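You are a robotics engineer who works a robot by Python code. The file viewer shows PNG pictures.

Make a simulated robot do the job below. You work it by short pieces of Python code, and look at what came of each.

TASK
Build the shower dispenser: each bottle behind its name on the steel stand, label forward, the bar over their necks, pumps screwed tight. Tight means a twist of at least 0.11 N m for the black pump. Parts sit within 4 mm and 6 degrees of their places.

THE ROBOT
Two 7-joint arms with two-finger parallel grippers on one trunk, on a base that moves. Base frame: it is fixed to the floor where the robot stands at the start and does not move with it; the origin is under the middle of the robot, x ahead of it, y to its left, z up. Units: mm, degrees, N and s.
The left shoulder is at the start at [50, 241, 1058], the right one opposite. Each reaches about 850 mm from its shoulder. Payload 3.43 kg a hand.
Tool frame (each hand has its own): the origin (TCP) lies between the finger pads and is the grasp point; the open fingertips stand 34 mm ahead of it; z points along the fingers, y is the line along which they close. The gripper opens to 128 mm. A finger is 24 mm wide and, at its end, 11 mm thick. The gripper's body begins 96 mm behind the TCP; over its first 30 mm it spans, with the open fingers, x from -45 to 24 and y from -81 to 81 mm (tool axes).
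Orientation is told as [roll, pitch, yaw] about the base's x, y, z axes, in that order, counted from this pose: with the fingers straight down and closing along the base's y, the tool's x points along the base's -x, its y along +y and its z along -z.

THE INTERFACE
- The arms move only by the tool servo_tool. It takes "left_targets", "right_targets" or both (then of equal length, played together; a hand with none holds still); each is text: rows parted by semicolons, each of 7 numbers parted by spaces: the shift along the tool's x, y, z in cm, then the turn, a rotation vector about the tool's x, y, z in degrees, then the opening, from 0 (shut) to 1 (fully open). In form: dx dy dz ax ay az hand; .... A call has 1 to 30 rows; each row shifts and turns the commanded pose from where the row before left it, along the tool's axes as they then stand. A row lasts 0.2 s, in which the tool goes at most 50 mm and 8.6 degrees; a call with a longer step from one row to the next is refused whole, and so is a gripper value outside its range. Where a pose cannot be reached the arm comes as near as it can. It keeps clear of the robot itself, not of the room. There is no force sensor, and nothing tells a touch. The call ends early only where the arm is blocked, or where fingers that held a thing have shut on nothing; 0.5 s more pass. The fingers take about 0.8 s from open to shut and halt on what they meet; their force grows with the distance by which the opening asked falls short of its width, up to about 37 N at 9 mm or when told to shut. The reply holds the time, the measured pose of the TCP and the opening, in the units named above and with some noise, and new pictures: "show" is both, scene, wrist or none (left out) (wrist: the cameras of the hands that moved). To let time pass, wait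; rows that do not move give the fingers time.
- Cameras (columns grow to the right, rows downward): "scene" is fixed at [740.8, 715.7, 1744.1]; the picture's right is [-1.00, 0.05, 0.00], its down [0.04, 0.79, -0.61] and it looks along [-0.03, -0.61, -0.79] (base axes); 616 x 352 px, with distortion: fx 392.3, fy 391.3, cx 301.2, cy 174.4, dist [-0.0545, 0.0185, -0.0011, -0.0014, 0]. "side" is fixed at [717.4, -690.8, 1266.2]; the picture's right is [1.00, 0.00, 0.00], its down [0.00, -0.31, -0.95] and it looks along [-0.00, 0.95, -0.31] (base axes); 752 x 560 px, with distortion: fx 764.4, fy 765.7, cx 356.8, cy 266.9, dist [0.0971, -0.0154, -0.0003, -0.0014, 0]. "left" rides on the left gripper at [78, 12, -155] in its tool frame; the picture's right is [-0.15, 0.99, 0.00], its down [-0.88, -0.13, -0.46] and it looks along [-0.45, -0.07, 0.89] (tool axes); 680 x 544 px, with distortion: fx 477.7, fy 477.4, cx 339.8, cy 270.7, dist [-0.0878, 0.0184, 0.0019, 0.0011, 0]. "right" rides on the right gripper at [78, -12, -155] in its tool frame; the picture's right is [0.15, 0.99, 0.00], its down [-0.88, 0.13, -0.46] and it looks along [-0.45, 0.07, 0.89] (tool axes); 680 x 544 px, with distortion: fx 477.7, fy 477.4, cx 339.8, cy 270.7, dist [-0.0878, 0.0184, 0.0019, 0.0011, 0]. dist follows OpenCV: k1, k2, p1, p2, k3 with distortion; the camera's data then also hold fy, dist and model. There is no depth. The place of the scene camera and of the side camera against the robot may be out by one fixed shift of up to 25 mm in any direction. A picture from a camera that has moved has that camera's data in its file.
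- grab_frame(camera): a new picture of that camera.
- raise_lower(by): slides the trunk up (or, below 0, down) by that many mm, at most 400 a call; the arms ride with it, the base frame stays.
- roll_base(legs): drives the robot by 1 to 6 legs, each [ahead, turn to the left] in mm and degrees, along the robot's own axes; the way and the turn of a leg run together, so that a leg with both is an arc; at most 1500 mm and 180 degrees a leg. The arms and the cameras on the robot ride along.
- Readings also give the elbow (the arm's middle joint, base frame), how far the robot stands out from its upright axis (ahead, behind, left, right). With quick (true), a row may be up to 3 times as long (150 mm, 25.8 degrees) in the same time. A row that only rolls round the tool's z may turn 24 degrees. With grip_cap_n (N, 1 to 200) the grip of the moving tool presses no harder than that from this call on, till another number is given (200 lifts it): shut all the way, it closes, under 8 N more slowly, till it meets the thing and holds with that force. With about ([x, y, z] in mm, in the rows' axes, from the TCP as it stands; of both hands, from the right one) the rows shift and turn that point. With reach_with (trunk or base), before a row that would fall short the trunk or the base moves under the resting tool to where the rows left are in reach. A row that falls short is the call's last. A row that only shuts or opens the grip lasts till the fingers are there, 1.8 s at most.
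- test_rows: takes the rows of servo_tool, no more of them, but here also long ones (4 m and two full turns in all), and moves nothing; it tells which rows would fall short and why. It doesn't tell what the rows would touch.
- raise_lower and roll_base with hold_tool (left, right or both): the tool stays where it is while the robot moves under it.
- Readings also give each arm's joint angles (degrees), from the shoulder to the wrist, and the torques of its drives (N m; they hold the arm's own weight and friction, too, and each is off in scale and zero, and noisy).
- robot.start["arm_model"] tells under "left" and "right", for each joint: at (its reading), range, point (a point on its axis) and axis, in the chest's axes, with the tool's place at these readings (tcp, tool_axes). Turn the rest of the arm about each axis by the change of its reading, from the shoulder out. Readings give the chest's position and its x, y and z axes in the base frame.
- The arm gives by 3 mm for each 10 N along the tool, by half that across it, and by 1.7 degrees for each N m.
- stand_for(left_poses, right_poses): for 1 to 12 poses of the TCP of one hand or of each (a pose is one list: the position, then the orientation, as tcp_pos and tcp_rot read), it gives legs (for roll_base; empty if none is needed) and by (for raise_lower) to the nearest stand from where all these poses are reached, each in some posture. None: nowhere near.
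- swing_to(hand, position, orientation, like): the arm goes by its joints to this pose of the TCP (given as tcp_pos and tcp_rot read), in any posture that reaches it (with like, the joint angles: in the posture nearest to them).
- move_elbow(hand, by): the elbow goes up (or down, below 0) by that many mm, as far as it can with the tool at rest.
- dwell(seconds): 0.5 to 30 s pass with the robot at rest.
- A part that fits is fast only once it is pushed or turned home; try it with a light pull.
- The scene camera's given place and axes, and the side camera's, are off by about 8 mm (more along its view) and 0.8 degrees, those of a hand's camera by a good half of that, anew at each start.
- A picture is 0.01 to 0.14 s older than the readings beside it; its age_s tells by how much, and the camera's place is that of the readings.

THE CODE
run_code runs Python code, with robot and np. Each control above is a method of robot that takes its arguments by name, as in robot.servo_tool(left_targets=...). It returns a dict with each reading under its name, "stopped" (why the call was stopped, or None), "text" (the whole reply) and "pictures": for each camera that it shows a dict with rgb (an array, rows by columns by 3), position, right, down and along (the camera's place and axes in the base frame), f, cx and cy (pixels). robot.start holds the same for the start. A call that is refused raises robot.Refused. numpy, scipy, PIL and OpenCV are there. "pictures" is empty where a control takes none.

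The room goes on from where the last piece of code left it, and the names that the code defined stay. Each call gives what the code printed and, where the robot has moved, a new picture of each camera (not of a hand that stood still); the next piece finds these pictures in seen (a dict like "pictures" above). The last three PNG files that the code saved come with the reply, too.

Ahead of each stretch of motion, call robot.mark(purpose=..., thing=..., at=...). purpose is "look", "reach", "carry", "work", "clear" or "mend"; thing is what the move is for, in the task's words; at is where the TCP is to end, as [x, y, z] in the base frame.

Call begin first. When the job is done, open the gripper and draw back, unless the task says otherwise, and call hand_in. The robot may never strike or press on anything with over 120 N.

Request:
begin()

```text
The code runs in /workdir/runs/start0.
time: 0.0
left_tcp_pos: [380.3, 222.4, 1193.5]
left_tcp_rot: [0.0, 0.0, 0.0]
left_gripper_width: 127.9
left_joint angles: [-25.3, 146.7, 63.3, 78.7, -41.2, 113.2, -137.1]
left_joint torques: [8.01, 3.99, 2.93, -4.25, 0.15, 0.09, 0.2]
left_elbow: [173.3, 396.8, 1297.7]
right_tcp_pos: [491.0, -127.6, 1151.5]
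right_tcp_rot: [-0.1, 0.0, -0.1]
right_gripper_width: 128.0
right_joint angles: [129.7, 14.2, -96.5, 53.2, -59.9, 115.2, -136.4]
right_joint torques: [19.26, 0.83, 4.97, -3.43, 0.04, 0.18, 0.06]
right_elbow: [287.7, -298.7, 1249.2]
trunk travel left (down, up): [-229.0, 172.0]
robot x, y, heading: [0.1, 1.6, -0.2]
stands out: [540.0, 280.0, 470.0, 364.0]
chest position: [-1.2, -0.3, 1057.9]
chest axes: [[1.0, 0.0, 0.0], [0.0, 1.0, 0.0], [0.0, 0.0, 1.0]]
at 0 s; pictures: scene, right, left, side
```

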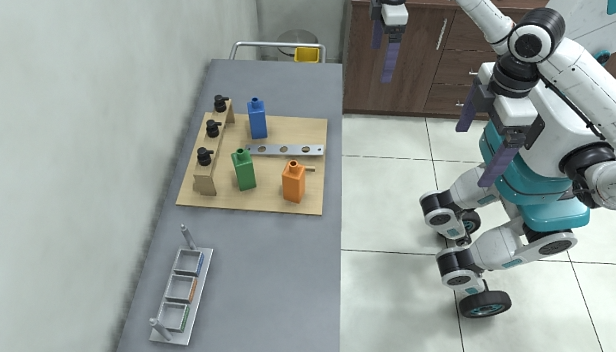

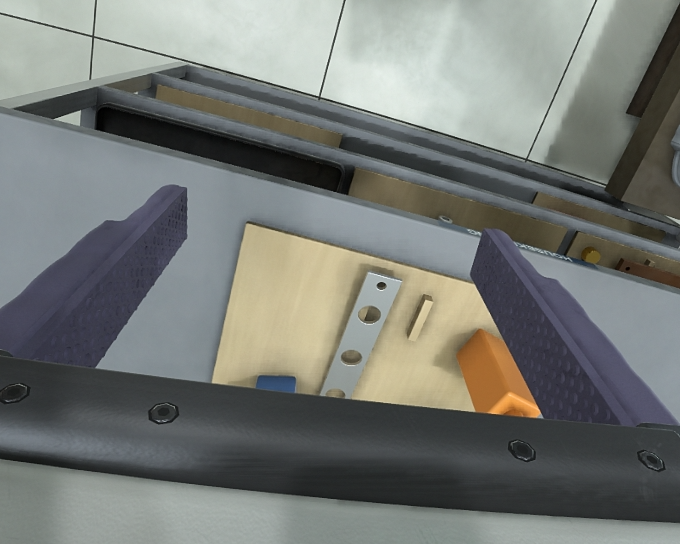

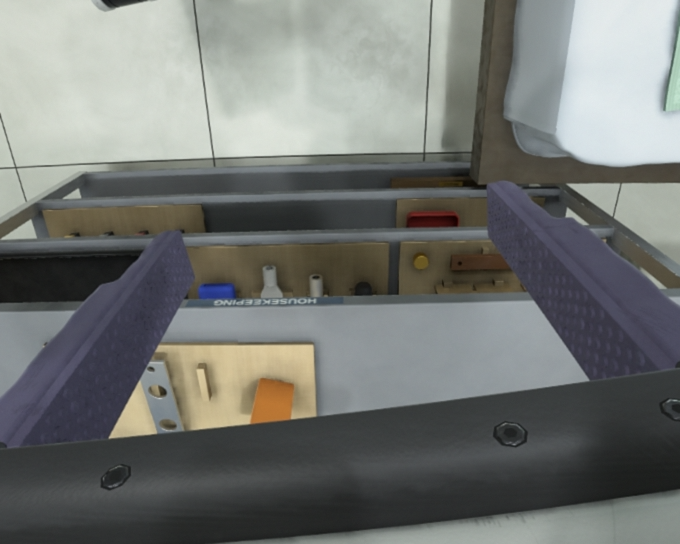

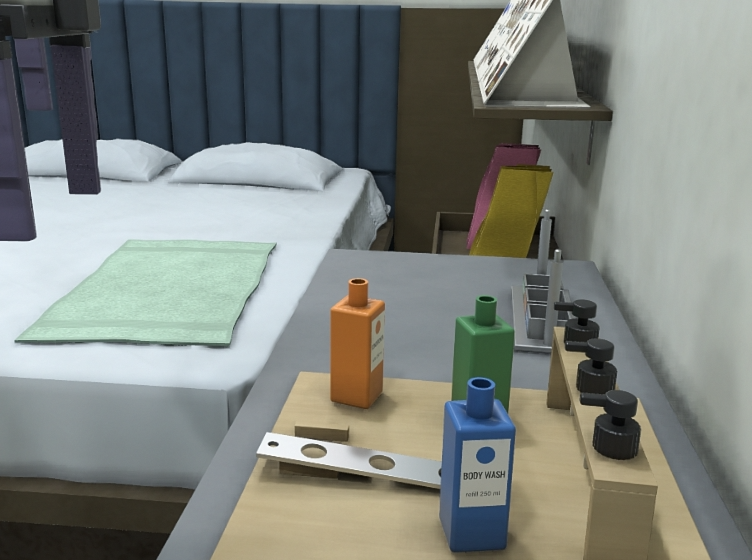

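```python
import cv2, json
from PIL import Image
S=robot.start
print(S.keys())
for k,v in S['pictures'].items():
    print(k,{a:(b if a!='rgb' else b.shape) for a,b in v.items()})
print(S['arm_model'])
def crop(p,box,s,name):
    im=Image.fromarray(p['rgb'] if isinstance(p,dict) else p).crop(box)
    im=im.resize((int(im.width*s),int(im.height*s)),Image.BICUBIC); im.save(name)
crop(S['pictures']['scene'],(160,80,350,230),6,'a.png')
crop(S['pictures']['scene'],(130,210,250,352),7,'b.png')
crop(S['pictures']['side'],(230,180,690,560),3,'c.png')
```

```text
dict_keys(['stopped', 'text', 'time', 'left_tcp_pos', 'left_tcp_rot', 'left_gripper_width', 'left_joint angles', 'left_joint torques', 'left_elbow', 'right_tcp_pos', 'right_tcp_rot', 'right_gripper_width', 'right_joint angles', 'right_joint torques', 'right_elbow', 'trunk travel left (down, up)', 'robot x, y, heading', 'stands out', 'chest position', 'chest axes', 'pictures', 'arm_model'])
scene {'position': array([ 740.8,  715.7, 1744.1]), 'right': array([-0.9988,  0.0481,  0.    ]), 'down': array([ 0.0382,  0.7923, -0.609 ]), 'along': array([-0.0293, -0.6083, -0.7932]), 'f': 392.3, 'cx': 301.2, 'cy': 174.4, 'fy': 391.3, 'dist': array([-0.0545,  0.0185, -0.0011, -0.0014,  0.    ]), 'model': 'radial', 'age_s': 0.03, 'rgb': (352, 616, 3)}
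right {'position': array([ 414.7, -137.2, 1308.3]), 'right': array([-0.1476,  0.989 ,  0.0011]), 'down': array([0.8803, 0.1309, 0.4561]), 'along': array([ 0.451 ,  0.0683, -0.89  ]), 'f': 477.7, 'cx': 339.8, 'cy': 270.7, 'fy': 477.4, 'dist': array([-0.0878,  0.0184,  0.0019,  0.0011,  0.    ]), 'model': 'radial', 'age_s': 0.044, 'rgb': (544, 680, 3)}
left {'position': array([ 305.2,  234.1, 1349. ]), 'right': array([ 0.144 ,  0.9896, -0.0013]), 'down': array([ 0.8808, -0.1275,  0.4561]), 'along': array([ 0.4512, -0.0668, -0.8899]), 'f': 477.7, 'cx': 339.8, 'cy': 270.7, 'fy': 477.4, 'dist': array([-0.0878,  0.0184,  0.0019,  0.0011,  0.    ]), 'model': 'radial', 'age_s': 0.035, 'rgb': (544, 680, 3)}
side {'position': array([ 717.4, -690.8, 1266.2]), 'right': array([1.    , 0.0017, 0.    ]), 'down': array([ 5.000e-04, -3.082e-01, -9.513e-01]), 'along': array([-0.0016,  0.9513, -0.3082]), 'f': 764.4, 'cx': 356.8, 'cy': 266.9, 'fy': 765.7, 'dist': array([ 0.0971, -0.0154, -0.0003, -0.0014,  0.    ]), 'model': 'radial', 'age_s': 0.049, 'rgb': (560, 752, 3)}
{'left': {'at': [-25.34, 146.67, 63.29, 78.69, -41.22, 113.17, -137.12], 'range': [[-66.0, 170.0], [-23.0, 147.0], [-147.0, 147.0], [2.0, 144.0], [-164.0, 164.0], [-115.0, 115.0], [-172.0, 172.0]], 'point': [[50.0, 176.7, 0.0], [50.0, 241.1, 0.0], [83.3, 292.2, 70.2], [173.2, 396.5, 239.1], [242.5, 350.3, 290.8], [380.1, 223.0, 371.3], [380.1, 222.9, 316.3]], 'axis': [[0.0, -1.0, 0.0], [0.9038, 0.0, -0.428], [-0.3576, -0.5494, -0.7552], [0.7017, 0.3755, -0.6055], [-0.6744, 0.6242, -0.3944], [0.6792, 0.7339, 0.0001], [-0.0008, 0.0006, 1.0]], 'slides': [False, False, False, False, False, False, False], 'tcp': [380.3, 222.8, 135.3], 'tool_axes': [[-1.0, -0.0017, -0.0008], [-0.0017, 1.0, -0.0006], [0.0008, -0.0006, -1.0]]}, 'right':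 {'at': [129.66, 14.22, -96.49, 53.16, -59.88, 115.16, -136.39], 'range': [[-66.0, 170.0], [-23.0, 147.0], [-147.0, 147.0], [2.0, 144.0], [-164.0, 164.0], [-115.0, 115.0], [-172.0, 172.0]], 'point': [[50.0, -176.8, 0.0], [50.0, -241.2, 0.0], [119.4, -264.0, 57.5], [286.5, -298.0, 193.2], [358.3, -253.6, 243.2], [492.0, -126.4, 330.1], [492.0, -126.4, 275.1]], 'axis': [[0.0, -1.0, 0.0], [0.6383, 0.0, -0.7698], [0.7462, -0.2456, 0.6187], [-0.6128, 0.1095, 0.7826], [0.6555, 0.6236, 0.426], [-0.6892, 0.7245, 0.0], [0.0007, 0.0007, -1.0]], 'slides': [False, False, False, False, False, False, False], 'tcp': [492.2, -126.3, 94.1], 'tool_axes': [[-1.0, 0.0006, -0.0007], [0.0006, 1.0, 0.0007], [0.0007, 0.0007, -1.0]]}}
at 0 s; pictures: a.png, b.png, c.png
```

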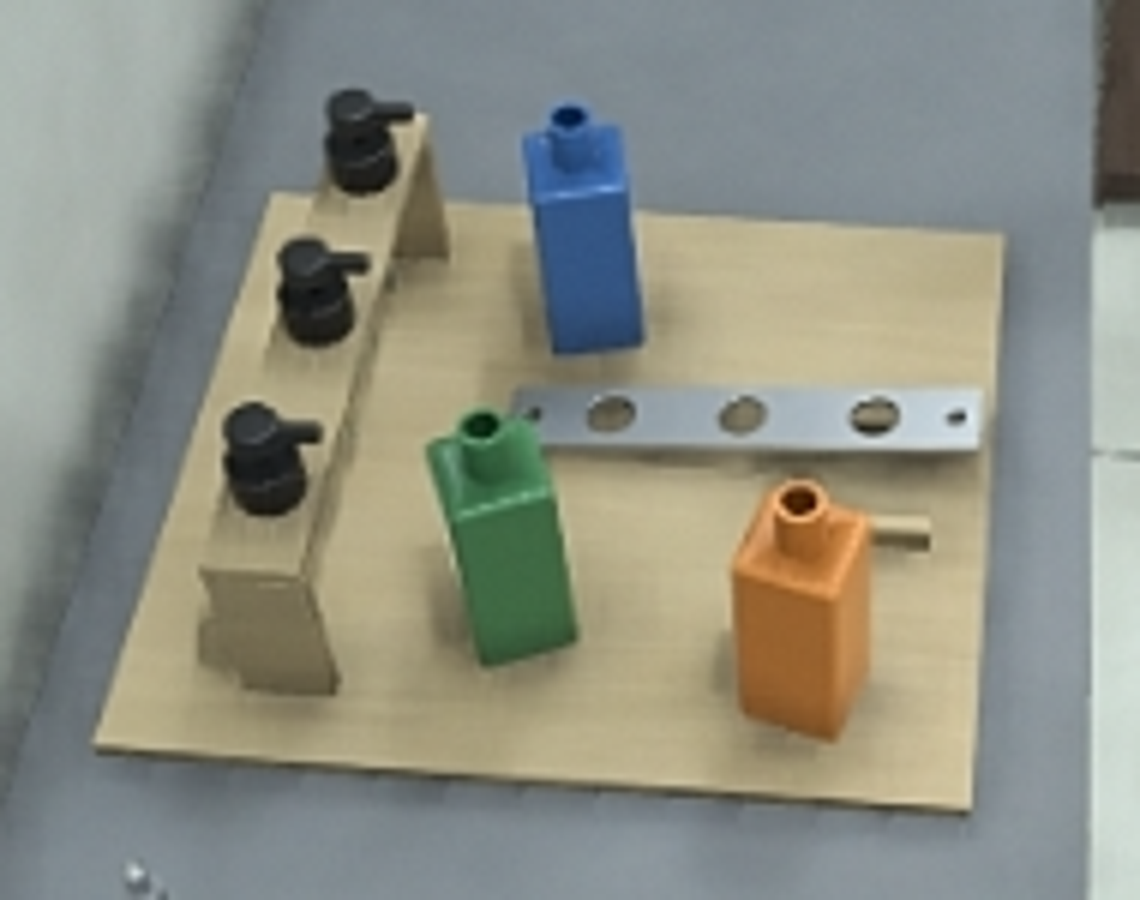

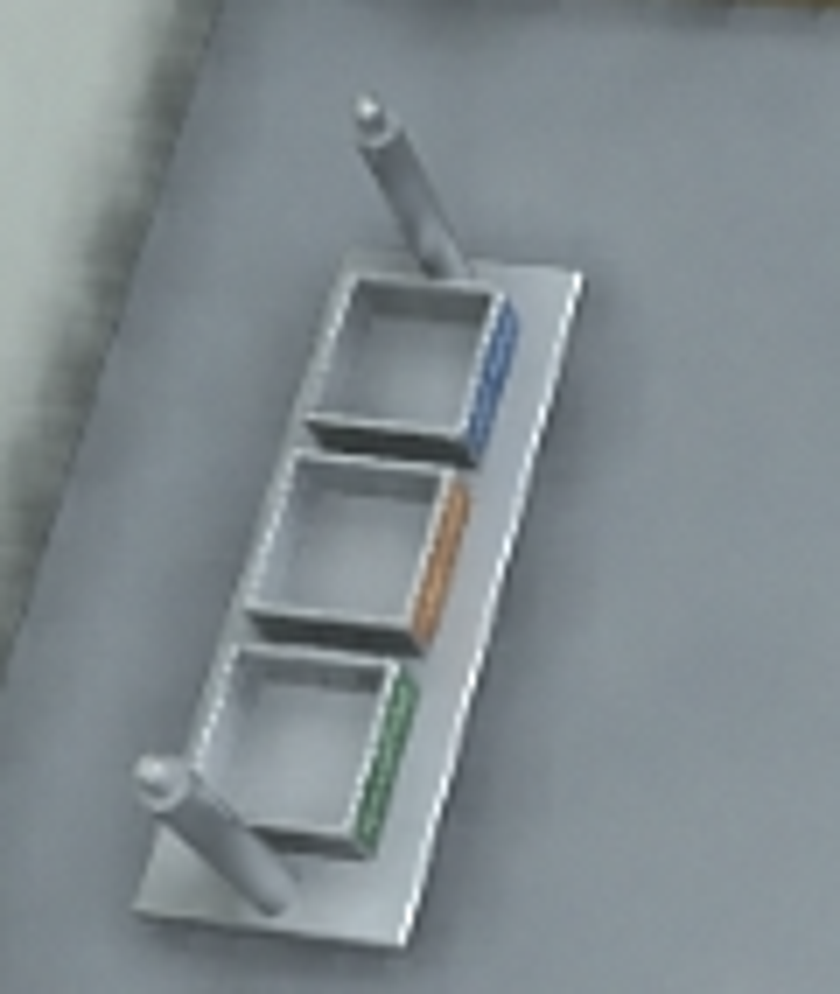

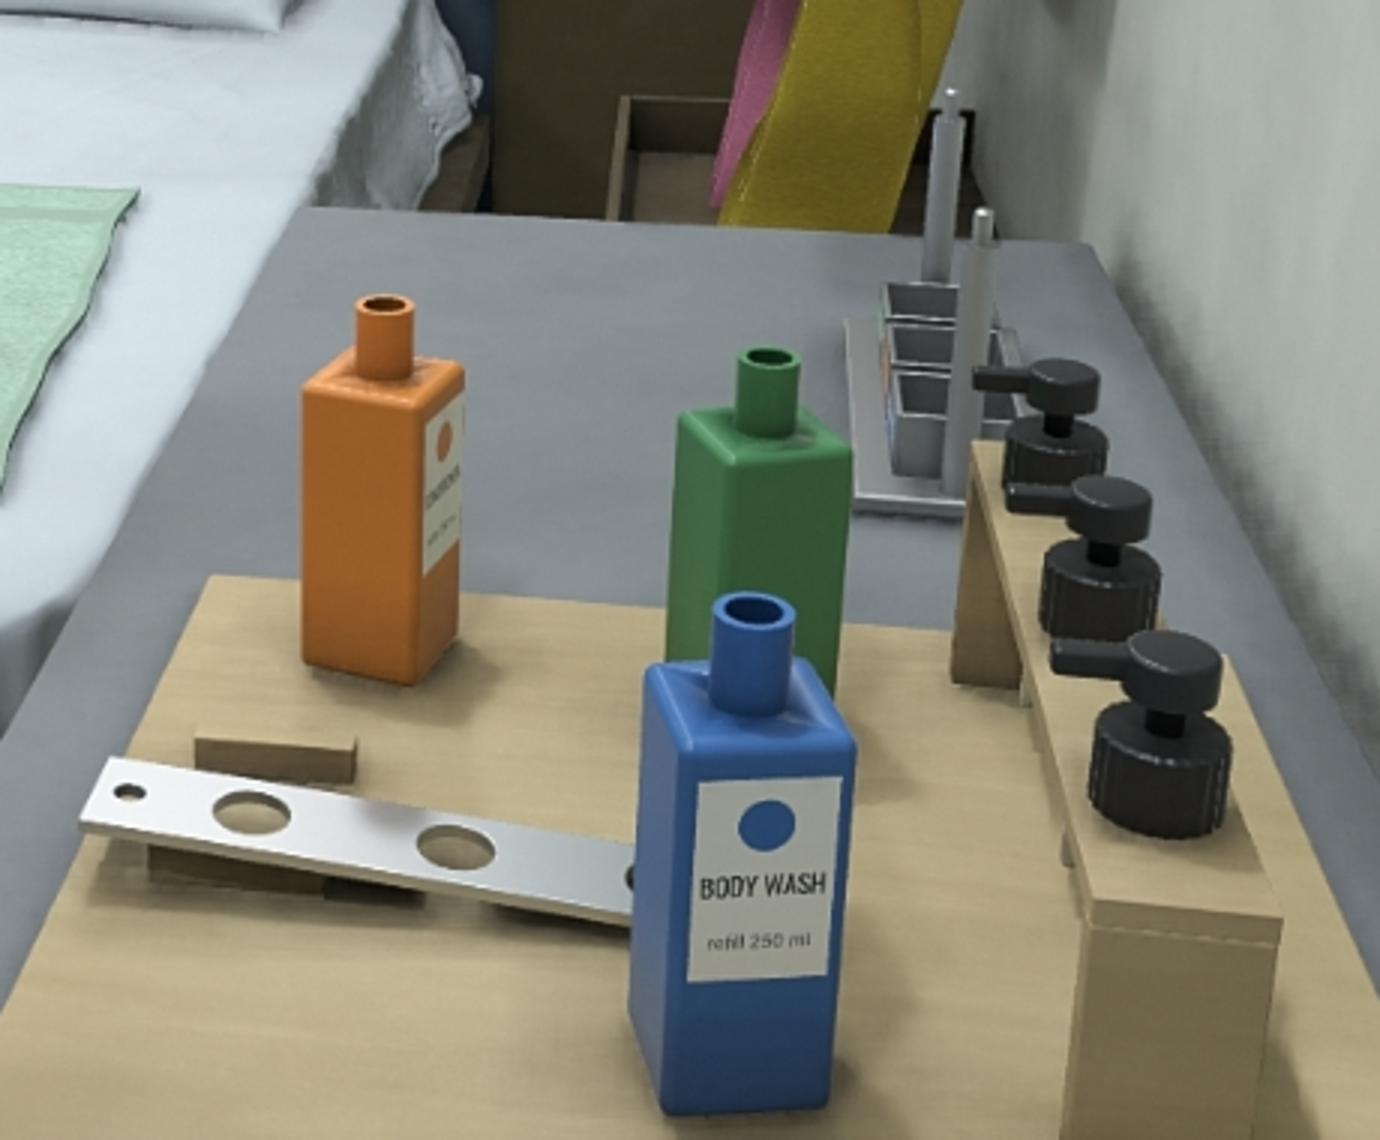

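```python
def avg(cam,n=8):
    fr=[robot.grab_frame(camera=cam) for i in range(n)]
    ps=[f['pictures'][cam] for f in fr]
    p=dict(ps[-1]); p['rgb']=np.clip(np.mean([q['rgb'].astype(float) for q in ps],0)+0.5,0,255).astype(np.uint8)
    for k in ['position','right','down','along']:
        p[k]=np.mean([q[k] for q in ps],0)
    return p
P0={c:avg(c,6) for c in ['scene','side','left','right']}
def K(p): return np.array([[p['f'],0,p['cx']],[0,p['fy'],p['cy']],[0,0,1.]])
def Rc(p):
    R=np.array([p['right'],p['down'],p['along']],float)
    u,s,vt=np.linalg.svd(R); return u@vt
def ray(p,uv):
    x=cv2.undistortPointsIter(np.array([[uv]],float),K(p),np.array(p['dist'],float),None,None,(3,100,1e-9))[0,0]
    d=Rc(p).T@np.array([x[0],x[1],1.]); return np.array(p['position'],float),d/np.linalg.norm(d)
def proj(p,X):
    X=np.atleast_2d(np.array(X,float)); Xc=(X-p['position'])@Rc(p).T
    return cv2.projectPoints(Xc,np.zeros(3),np.zeros(3),K(p),np.array(p['dist'],float))[0][:,0]
def onz(p,uv,z):
    o,d=ray(p,uv); return o+d*(z-o[2])/d[2]
def tri(*obs):
    A=np.zeros((3,3));b=np.zeros(3);rs=[]
    for p,uv in obs:
        o,d=ray(p,uv);M=np.eye(3)-np.outer(d,d);A+=M;b+=M@o;rs.append((o,M))
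    X=np.linalg.solve(A,b); return X.round(1),[round(float(np.linalg.norm(M@(X-o))),1) for o,M in rs]
def U(box,s): return lambda x,y:(box[0]+(x+0.5)/s-0.5,box[1]+(y+0.5)/s-0.5)
ua=U((160,80),6);ub=U((130,210),7);uc=U((230,180),3)
sc,sd=P0['scene'],P0['side']
for n,a,c in [('blue top',ua(569,117),uc(754,608)),('green top',ua(481,425),uc(769,357)),('orange top',ua(799,499),uc(385,303)),
 ('post near',ub(367,105),uc(983,212)),('post far',ub(152,770),uc(951,92)),('pump1',ua(349,102),uc(1175,650)),('pump2',ua(303,253),uc(1111,492)),('pump3',ua(250,420),uc(1064,371)),
 ('bar hole',ua(957,416),uc(129,792)),('bar h1',ua(875,415),uc(252,811)),('bar h2',ua(743,414),uc(456,846)),('board corner',ua(971,808),uc(211,575)),('stand corner',ub(582,272),uc(856,497)),('stand corner2',ub(405,942),uc(846,320))]:
    print(n,tri((sc,a),(sd,c)))
print(robot.grab_frame(camera='side')['text'])
crop(P0['side'],(450,0,630,130),6,'a.png')
crop(P0['right'],(200,200,560,430),3.5,'b.png')
crop(P0['left'],(100,280,360,450),4,'c.png')
```

```text
blue top (array([ 824.2, -136. ,  991.2]), [8.6, 8.6])
green top (array([857.7,  56.1, 991.2]), [7.5, 7.5])
orange top (array([724.8, 102.5, 993.3]), [7.4, 7.4])
post near (array([980.5, 262.3, 981.8]), [5.5, 5.5])
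post far (array([1013.7,  472.1,  983. ]), [3.6, 3.6])
pump1 (array([ 929.8, -151.5,  989.4]), [8.9, 8.9])
pump2 (array([943. , -51.1, 989.2]), [8.0, 8.0])
pump3 (array([956.4,  48.8, 990. ]), [7.4, 7.4])
bar hole (array([643.8, -42.1, 877.4]), [8.0, 8.0])
bar h1 (array([683.4, -47.1, 873.9]), [8.2, 8.2])
bar h2 (array([748.2, -55.6, 867.3]), [8.3, 8.3])
board corner (array([653.3, 167.6, 852.4]), [7.3, 7.3])
stand corner (array([934.6, 256.6, 850.5]), [6.7, 6.7])
stand corner2 (array([971.9, 486.7, 852.8]), [4.7, 4.7])
taken
at 0 s; pictures: a.png, b.png, c.png
```

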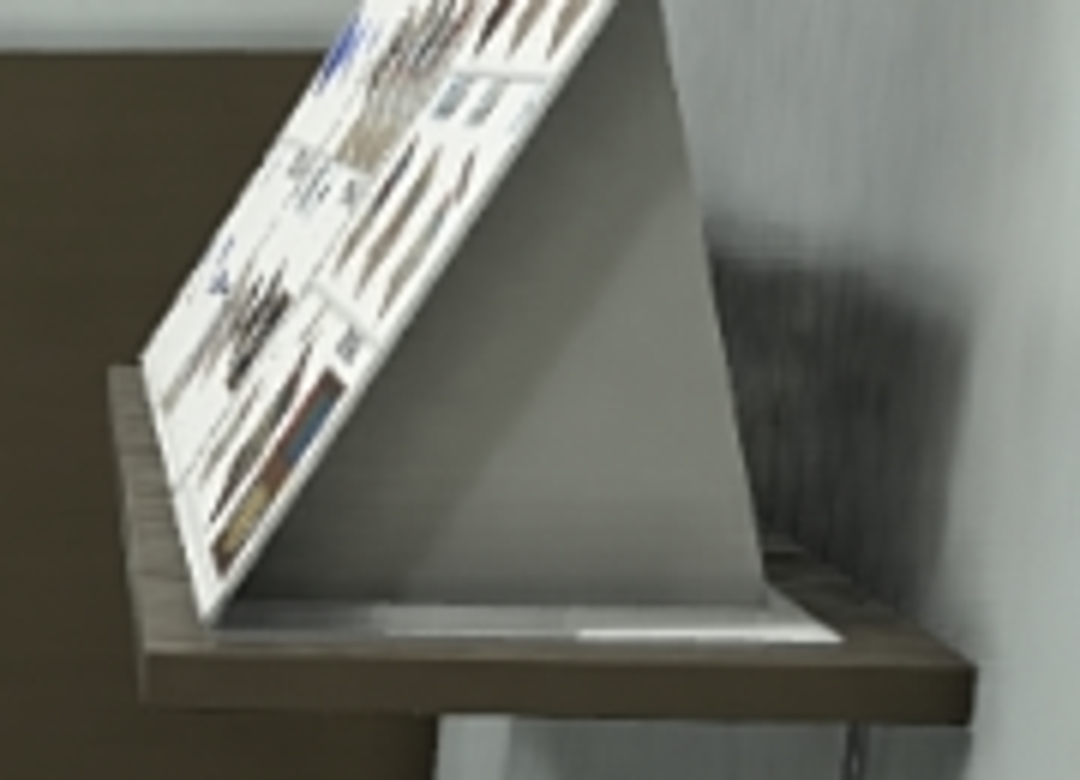

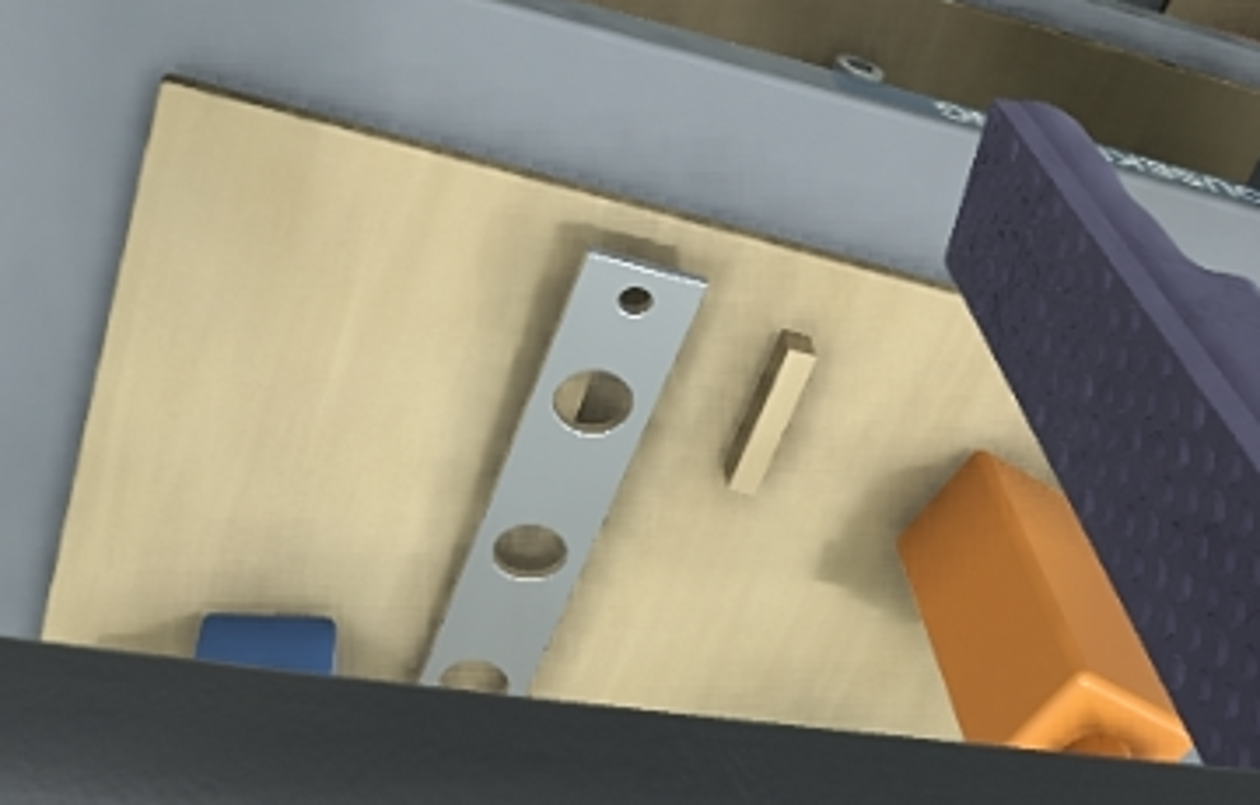

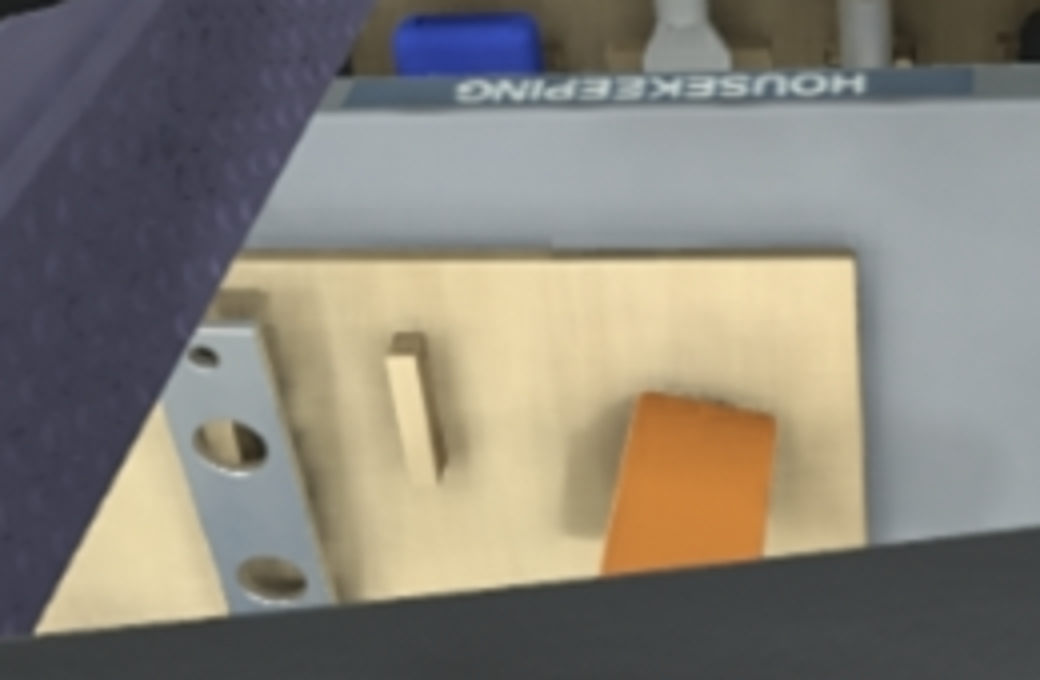

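```python
L0,R0=P0['left'],P0['right']
print('cart edge',onz(sc,(342,65),848),onz(sc,(340,350),848), onz(L0,(200,307),848),onz(L0,(520,302),848),onz(R0,(20,113),848),onz(R0,(660,287),848))
print('cart back',onz(sc,(211,60),848),onz(sc,(118,350),848), onz(sd,uc(300,208),848), onz(sd,uc(1090,243),848))
print('wheel',onz(sc,(485,305),75),onz(sc,(460,308),75),onz(sc,(511,300),75), onz(sc,(470,222),75))
for z in (200,300): print('knee',onz(sc,(438,262),z),onz(sc,(421,200),z))
for z in (0,150,300,400): print('bed corner',z,onz(L0,(474,183),z),onz(L0,(486,0),z))
print('cart foot',onz(L0,(82,174),100),onz(L0,(470,165),100))
print('cabinet',onz(sc,(343,113),0),onz(sc,(480,120),0))
poses=[[1005,430,1120,0,0,0],[1005,430,960,0,0,80],[930,-151,1120,0,0,0],[930,-151,980,0,0,0],[700,-50,880,0,0,0],[725,102,960,0,0,0]]
for kw in [dict(left_poses=poses),dict(right_poses=poses),dict(left_poses=poses[:2]),dict(right_poses=poses[:2])]:
    try: print(robot.stand_for(**kw))
    except Exception as e: print(e)
crop(sc,(400,130,616,340),5,'a.png')
crop(sc,(220,135,270,200),14,'b.png')
```

```text
cart edge [ 532.7261009  -473.35439467  848.        ] [646.78364224 511.92832333 848.        ] [584.26867655  17.95760534 848.        ] [633.81013105 410.14583704 848.        ] [ 523.37037072 -433.23800586  848.        ] [614.26389183 263.50719062 848.        ]
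cart back [1018.49105924 -527.83793204  848.        ] [1128.14579045  491.72892683  848.        ] [663.14008516 710.82707189 848.        ] [1141.81609827  637.06516368  848.        ]
wheel [-82.72603076 189.35180847  75.        ] [ 30.74986408 195.31058557  75.        ] [-205.63433728  175.02592381   75.        ] [-143.12245629 -225.42471918   75.        ]
knee [122.38629921  32.59460083 200.        ] [ 122.21176105 -287.16192259  200.        ]
knee [162.43640612  76.83431323 300.        ] [ 162.27317151 -222.21393201  300.        ]
bed corner 0 [759.56070795 562.75666889   0.        ] [278.87274644 609.32182983   0.        ]
bed corner 150 [709.03876118 526.21219125 150.        ] [281.80016529 567.59961005 150.        ]
bed corner 300 [658.51681441 489.66771362 300.        ] [284.72758415 525.87739028 300.        ]
bed corner 400 [624.83551656 465.30472852 400.        ] [286.67919671 498.0625771  400.        ]
cart foot [ 541.43864268 -516.06064324  100.        ] [674.48357045 529.01998843 100.        ]
cabinet [  385.7716519  -1103.88966121     0.        ] [ -481.96677663 -1003.26801676     0.        ]
{'stopped': None, 'text': 'legs: None\nby: None', 'legs': None, 'by': None, 'pictures': {}}
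{'stopped': None, 'text': 'legs: None\nby: None', 'legs': None, 'by': None, 'pictures': {}}
{'stopped': None, 'text': 'legs: [[0.0, 26.6], [335.4, 0.0], [0.0, -86.6]]\nby: 100.0', 'legs': [[0.0, 26.6], [335.4, 0.0], [0.0, -86.6]], 'by': 100.0, 'pictures': {}}
{'stopped': None, 'text': 'legs: [[0.0, 26.6], [335.4, 0.0], [0.0, 63.4]]\nby: 100.0', 'legs': [[0.0, 26.6], [335.4, 0.0], [0.0, 63.4]], 'by': 100.0, 'pictures': {}}
at 0 s; pictures: scene, side, a.png, b.png
```

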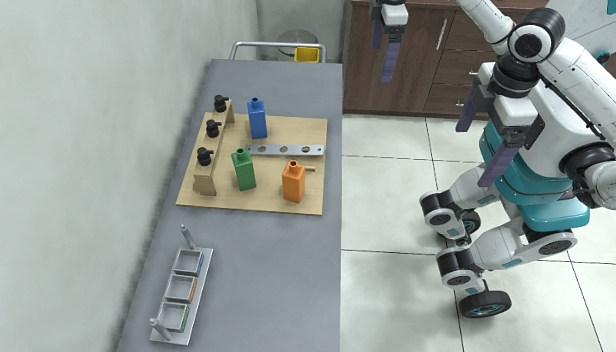

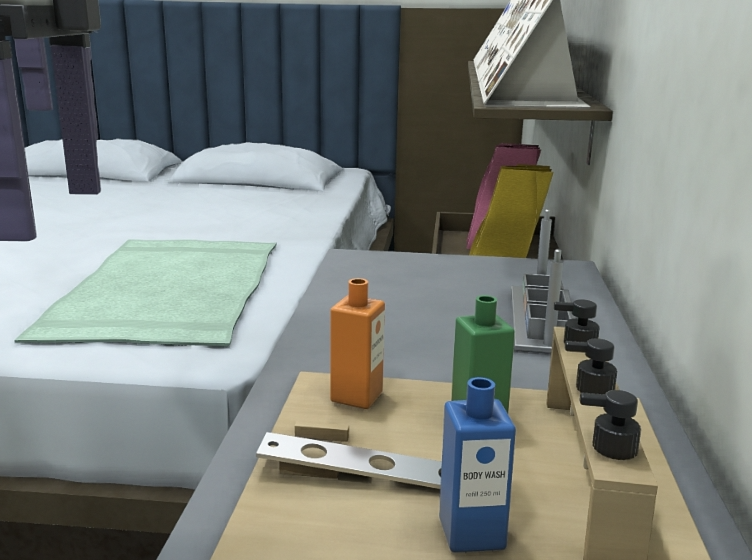

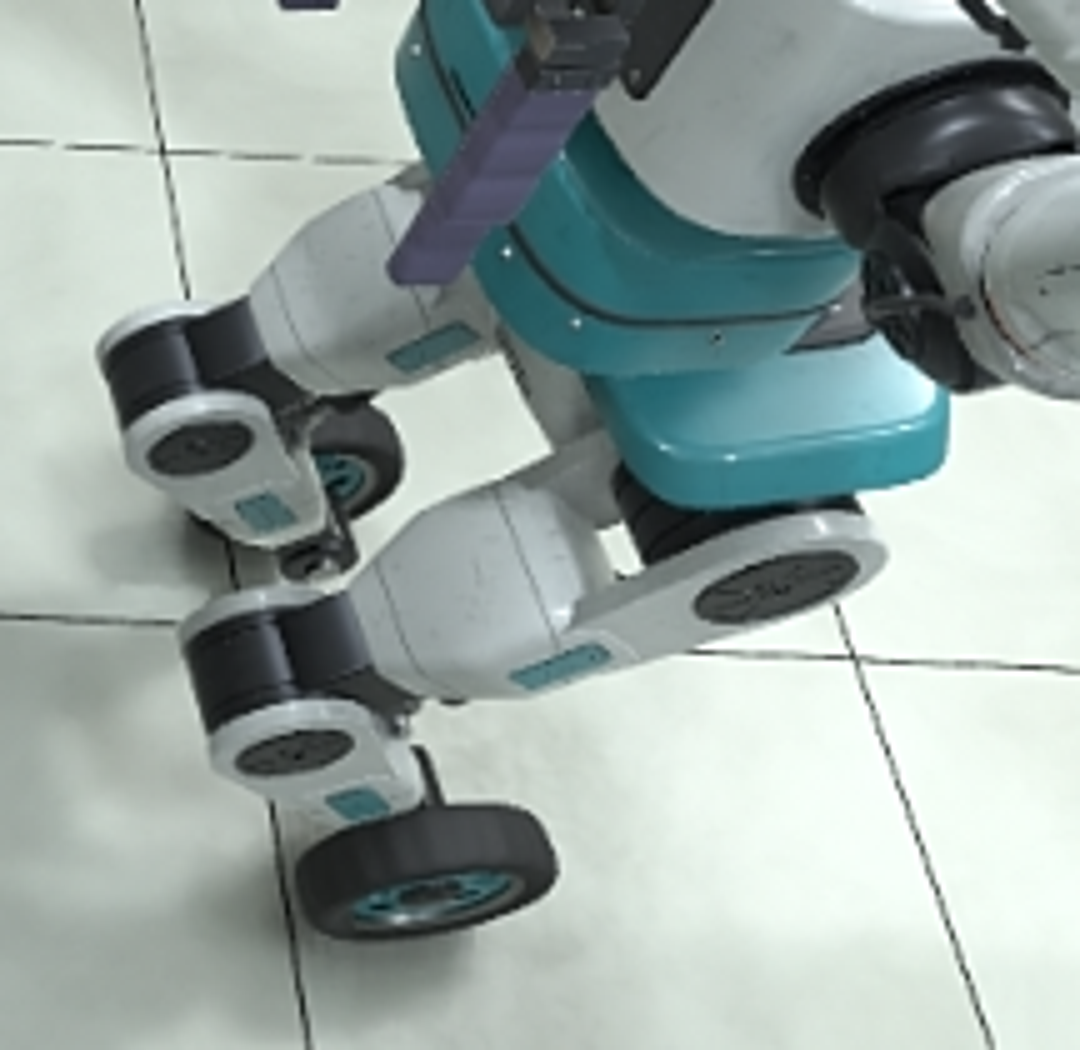

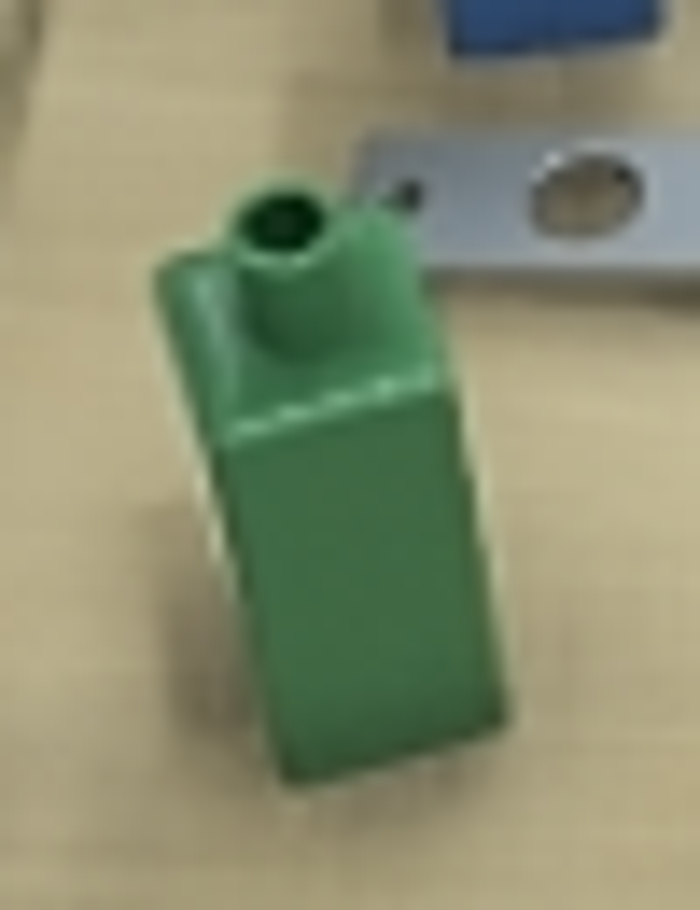

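```python
from scipy.spatial.transform import Rotation as Rot
from scipy.optimize import least_squares
RB=np.diag([-1.,1,-1])
def Rt(rpy): return Rot.from_euler('xyz',rpy,degrees=True).as_matrix()@RB
def corr(p,d):
    q=dict(p); R=Rc(p); q['position']=np.array(p['position'])+R.T@d[:3]
    R2=Rot.from_rotvec(np.radians(d[3:6])).as_matrix().T@R
    q['right'],q['down'],q['along']=R2; return q
ur=U((200,200),3.5);ul=U((100,280),4)
OBS={'blue':dict(scene=ua(569,117),side=uc(754,608)),'green':dict(scene=ua(481,425),side=uc(769,357)),'orange':dict(scene=ua(799,499),side=uc(385,303)),
'postN':dict(scene=ub(367,105),side=uc(983,212)),'postF':dict(scene=ub(152,770),side=uc(951,92)),
'p1':dict(scene=ua(349,102),side=uc(1175,650)),'p2':dict(scene=ua(303,253),side=uc(1111,492)),'p3':dict(scene=ua(250,420),side=uc(1064,371)),
'bh':dict(scene=ua(957,416),side=uc(129,792),right=ur(635,301),left=ul(203,356)),'bh1':dict(scene=ua(875,415),side=uc(252,811),right=ur(593,402),left=ul(230,447)),
'bh2':dict(scene=ua(743,414),side=uc(456,846),right=ur(530,552),left=ul(272,579)),
'bc':dict(scene=ua(971,808),side=uc(211,575),left=ul(854,259)),'bc2':dict(scene=ua(1003,234),right=ur(163,82)),
'sc1':dict(scene=ub(582,272),side=uc(856,497)),'sc2':dict(scene=ub(405,942),side=uc(846,320)),
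'barc1':dict(scene=ua(979,449),side=uc(111,758),right=ur(707,287),left=ul(254,326)),'barc2':dict(scene=ua(984,388),side=uc(80,822),right=ur(590,254)),
'rib1':dict(side=uc(195,739),right=ur(789,348),left=ul(386,355)),'rib2':dict(side=uc(353,751),right=ur(729,488),left=ul(416,484))}
cams=['scene','side','left','right'];names=list(OBS)
X0=np.array([tri(*[(P0[c],uv) for c,uv in OBS[n].items()])[0] for n in names])
def res(x):
    C={c:corr(P0[c],x[6*i:6*i+6]) for i,c in enumerate(cams)}; sh=x[24:27]
    for c in cams[:2]: C[c]['position']=C[c]['position']+sh
    X=x[27:].reshape(-1,3); r=[]
    for n,Xi in zip(names,X):
        for c,uv in OBS[n].items(): r+=list((proj(C[c],Xi)[0]-uv)/0.5)
    r+=list(x[:12]/np.tile([5,5,8,.5,.5,.5],2))+list(x[12:24]/np.tile([3,3,4,.3,.3,.3],2))+list(sh/12)
    return np.array(r)
s=least_squares(res,np.r_[np.zeros(27),X0.ravel()])
print(s.cost,s.x[:24].reshape(4,6).round(2),s.x[24:27].round(1))
sg=np.sqrt(np.diag(np.linalg.inv(s.jac.T@s.jac)))
for n,X,e in zip(names,s.x[27:].reshape(-1,3),sg[27:].reshape(-1,3)): print(n,X.round(1),e.round(1))
BA0=s.x.copy()
C0={c:corr(P0[c],s.x[6*i:6*i+6]) for i,c in enumerate(cams)}
for c in cams[:2]: C0[c]['position']=C0[c]['position']+s.x[24:27]
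zt=s.x[27:].reshape(-1,3)[names.index('bc')][2]-6
print('cart edge',onz(C0['scene'],(342,65),zt),onz(C0['scene'],(340,350),zt),onz(C0['scene'],(211,60),zt),onz(C0['scene'],(118,350),zt),onz(C0['side'],uc(1090,243),zt))
for z in (700,800,900):print('waist',onz(C0['scene'],(479,143),z))
crop(P0['left'],(120,160,580,330),3,'a.png')
```

```text
8.46519789645082 [[ 1.93 -1.41  5.18 -0.29  0.51  0.3 ]
 [ 3.76 -0.7  -2.12 -0.6  -0.03 -0.16]
 [ 1.52 -0.8   2.25  0.18  0.15  0.14]
 [-0.39 -0.04 -2.89 -0.08  0.03 -0.07]] [  9.9 -16.3   1. ]
blue [ 829.7 -154.7  985.5] [4.2 3.6 4.3]
green [863.8  35.6 984.4] [4.4 3.5 4.3]
orange [730.7  84.8 986.2] [3.8 3.3 4.3]
postN [987.8 239.8 973.6] [5.2 3.8 4.7]
postF [1022.5  450.1  972.9] [5.7 4.3 5.4]
p1 [ 934.7 -172.8  984. ] [4.8 3.8 4.4]
p2 [948.4 -72.9 983.2] [4.8 3.7 4.4]
p3 [962.3  26.6 983.3] [4.9 3.6 4.4]
bh [648.8 -57.8 869.6] [3.5 3.  4.6]
bh1 [688.6 -63.4 866.2] [3.6 3.  4.6]
bh2 [753.9 -72.7 859.7] [3.9 3.1 4.7]
bc [659.1 150.3 843.5] [3.7 3.  5. ]
bc2 [ 609.7 -207.2  844. ] [3.6 3.6 5.9]
sc1 [941.8 235.6 841.5] [5.  3.7 5.3]
sc2 [980.8 466.1 841.8] [5.6 4.4 6. ]
barc1 [640.4 -37.3 869.6] [3.4 2.9 4.6]
barc2 [635.1 -74.2 869.2] [3.4 3.  4.7]
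rib1 [665.1  -4.3 857.5] [3.6 3.  4.7]
rib2 [720.4 -11.  856.9] [3.8 3.  4.7]
cart edge [ 525.06052899 -490.88882513  837.54179918] [648.49246328 495.37837172 837.54179918] [1011.22998838 -547.35791701  837.54179918] [1132.87367603  470.81373641  837.54179918] [1154.70159975  615.09886528  837.54179918]
waist [  49.84040345 -201.73849533  700.        ]
waist [ 116.90711215 -115.64368895  800.        ]
waist [183.97382085 -29.54888257 900.        ]
at 0 s; pictures: a.png
```

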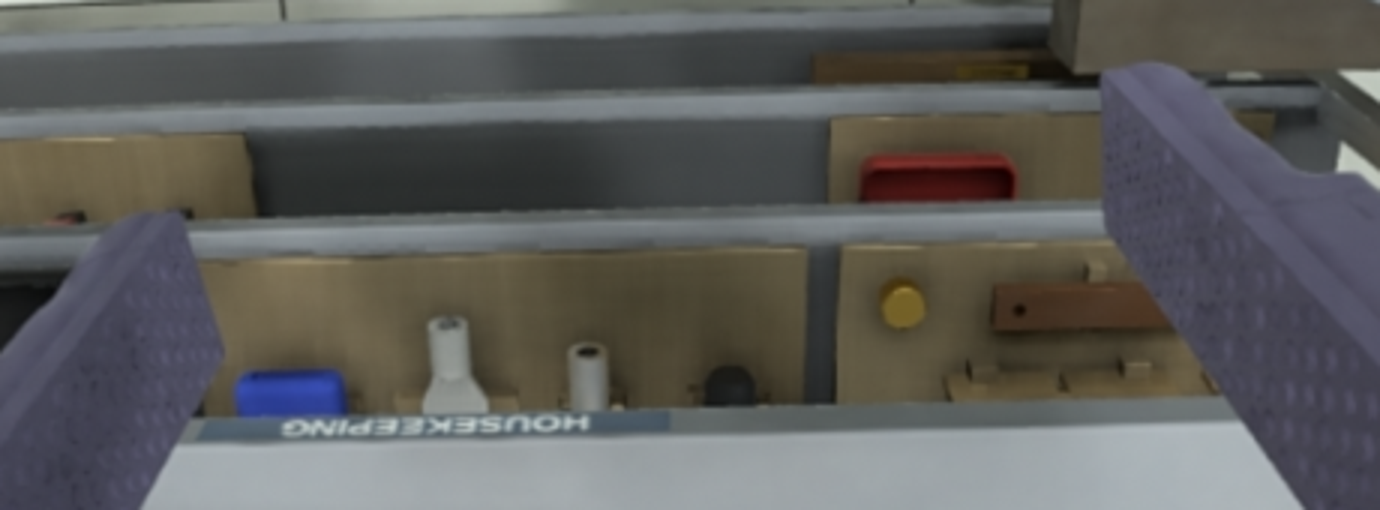

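```python
AM=S['arm_model']['left']
q0=np.array(AM['at']);RNG=np.array(AM['range']);PT=np.array(AM['point']);AX=np.array(AM['axis'])
def fk(q):
    R=np.eye(3);t=np.zeros(3);pts=[]
    for i in range(7):
        pts.append(R@PT[i]+t)
        Ri=Rot.from_rotvec(AX[i]/np.linalg.norm(AX[i])*np.radians(q[i]-q0[i])).as_matrix()
        t=t+R@(PT[i]-Ri@PT[i]);R=R@Ri
    return R@np.array(AM['tcp'])+t,R@np.array(AM['tool_axes']).T,np.array(pts)
def ik(p,R,qs):
    def f(q):
        a,b,_=fk(q); return np.r_[a-p,np.degrees(Rot.from_matrix(b@R.T).as_rotvec())*5,(q-qs)*0.02]
    s=least_squares(f,np.clip(qs,RNG[:,0]+2.1,RNG[:,1]-2.1),bounds=(RNG[:,0]+2,RNG[:,1]-2)); return s.x,np.linalg.norm(s.fun[:6])
def chk(c,th,zc,seq):
    Rz=Rot.from_euler('z',th,degrees=True).as_matrix();q=q0.copy();o=np.array([c[0],c[1],zc])
    prev=np.r_[Rz@np.array(AM['tcp'])+o,th]
    for n,w in seq:
        w=np.array(w,float);em=0
        for a in np.linspace(0,1,7)[1:]:
            v=prev+(w-prev)*a
            q,e=ik(Rz.T@(v[:3]-o),Rz.T@Rt([0,0,v[3]]),q);em=max(em,e)
        prev=w
        print(n,q.round(0),round(e,1),round(em,1),(Rz@fk(q)[2][3]+o).round(0))
seq=[('blue',[830,-155,965,7]),('up',[830,-155,1130,7]),('over',[994,280,1130,261]),('set',[994,280,965,261]),('orange up',[731,85,1080,245]),('orange',[731,85,965,245]),('set',[1005,345,965,81]),('green',[864,36,965,105]),('set',[1016,409,965,261]),('bar',[754,-72,885,172]),('bar set',[1005,345,1030,81]),('p1',[935,-173,985,250]),('p1up',[935,-173,1130,250]),('far',[1016,409,1150,350]),('far',[1016,409,1000,60])]
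chk((316,31),-40,1210,seq)
```

```text
blue [-64. 145.  52.  95. -69.  65. -85.] 24.0 24.0 [ 800.  154. 1314.]
up [-64. 145.  79.  83. -70.  96. -85.] 9.5 17.1 [ 797.  153. 1323.]
over [-39.  98.  62.  72. -91. 113. 108.] 0.0 0.0 [ 739.  389. 1249.]
set [-52.  90.  50.  80. -90.  89. 110.] 0.0 0.0 [ 723.  409. 1208.]
orange up [-42. 100.  65. 136. -68. 100. 161.] 0.0 0.0 [ 745.  380. 1258.]
orange [-56.  97.  52. 141. -90.  84. 162.] 0.0 0.0 [ 746.  384. 1231.]
set [-57.  87.  58.  70. -92.  90. -81.] 0.0 0.0 [ 713.  418. 1201.]
green [-64. 112.  57. 110. -84.  79.   3.] 0.0 0.0 [ 784.  320. 1258.]
set [-59.  88.  59.  57. -91.  90.  86.] 0.0 0.0 [ 715.  416. 1203.]
bar [-64. 145.  39. 114. -82.  50.  99.] 0.1 0.1 [ 802.  157. 1311.]
bar set [-31.  88.  45.  69. -97. 102. -82.] 0.0 0.0 [ 719.  413. 1204.]
p1 [-64. 145.  50.  78. -63.  66. 141.] 51.5 51.5 [ 801.  155. 1314.]
p1up [-64. 145.  73.  68. -70.  91. 141.] 43.2 46.9 [ 798.  153. 1321.]
far [ -9. 114.  -1.  43. -66.  99. 167.] 0.0 0.1 [ 723.  376. 1329.]
far [  15.   97.  -22.   57.  -80.   88. -115.] 0.0 0.0 [ 715.  413. 1244.]
at 0 s; pictures: none, as the robot has not moved
```

```python
def chk2(c,th,zc,seq,q):
    Rz=Rot.from_euler('z',th,degrees=True).as_matrix();o=np.array([c[0],c[1],zc]);q=np.array(q,float)
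    prev=np.array(seq[0][1],float)
    for n,w in seq:
        w=np.array(w,float);em=0
        for a in np.linspace(0,1,7)[1:]:
            v=prev+(w-prev)*a
            q,e=ik(Rz.T@(v[:3]-o),Rz.T@Rt([0,0,v[3]]),q);em=max(em,e)
        prev=w
        print(n,q.round(0),round(e,1),round(em,1),(Rz@fk(q)[2][3]+o).round(0))
seq=[('above',[830,-155,1100,7]),('blue',[830,-155,965,7]),('up',[830,-155,1130,7]),('over',[994,280,1130,-99]),('set',[994,280,965,-99]),('orange up',[731,85,1080,65]),('orange',[731,85,965,65]),('set',[1005,345,965,-99]),('green',[864,36,965,-75]),('set',[1016,409,965,81]),('bar',[754,-72,885,-8]),('bar set',[1005,345,1030,81]),('p1',[935,-173,985,60]),('p1up',[935,-173,1130,60]),('far',[1016,409,1150,100]),('far',[1016,409,1000,-120])]
chk2((350,0),-30,1210,seq,[90,30,-90,70,90,-100,0])
crop(sc,(350,0,616,200),5,'a.png')
```

```text
above [ 103.   25.  -86.   84.  101. -100.   98.] 0.0 0.0 [ 814.  140. 1278.]
blue [ 91.  27. -93.  89.  91. -87.  99.] 0.0 0.0 [ 822.  145. 1215.]
up [ 106.   24.  -85.   81.  103. -103.   97.] 0.0 0.0 [ 810.  136. 1292.]
over [ 113.   75.  -90.   73.   89. -113.  -71.] 0.0 0.0 [ 741.  392. 1249.]
set [ 96.  81. -99.  81.  91. -87. -69.] 0.0 0.0 [ 724.  412. 1214.]
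orange up [ 114.   71.  -90.  137.  112. -100.  162.] 0.0 0.0 [ 751.  379. 1258.]
orange [  99.   74. -102.  142.   89.  -86.  163.] 0.0 0.0 [ 751.  384. 1222.]
set [  99.   83. -102.   72.   92.  -87.  -81.] 0.0 0.0 [ 714.  421. 1214.]
green [  98.   61. -101.  111.   92.  -85.    4.] 0.0 0.0 [ 789.  326. 1228.]
set [  98.   83. -102.   59.   93.  -87.   87.] 0.0 0.0 [ 716.  420. 1214.]
bar [  88.   39. -105.  115.   81.  -76.  100.] 0.0 0.0 [ 823.  211. 1195.]
bar set [104.  83. -96.  71.  89. -98.  99.] 0.0 0.0 [ 717.  419. 1223.]
p1 [ 94.  18. -95.  58.  95. -88. 130.] 0.0 0.0 [ 813.  102. 1228.]
p1up [ 107.   14.  -91.   48.  100. -103.  125.] 0.0 0.0 [ 795.   84. 1297.]
far [ 127.   73. -104.   46.   82. -113.  100.] 0.0 0.0 [ 738.  389. 1273.]
far [ 112.   83. -111.   59.   92.  -92. -114.] 0.0 0.0 [ 716.  419. 1225.]
at 0 s; pictures: a.png
```

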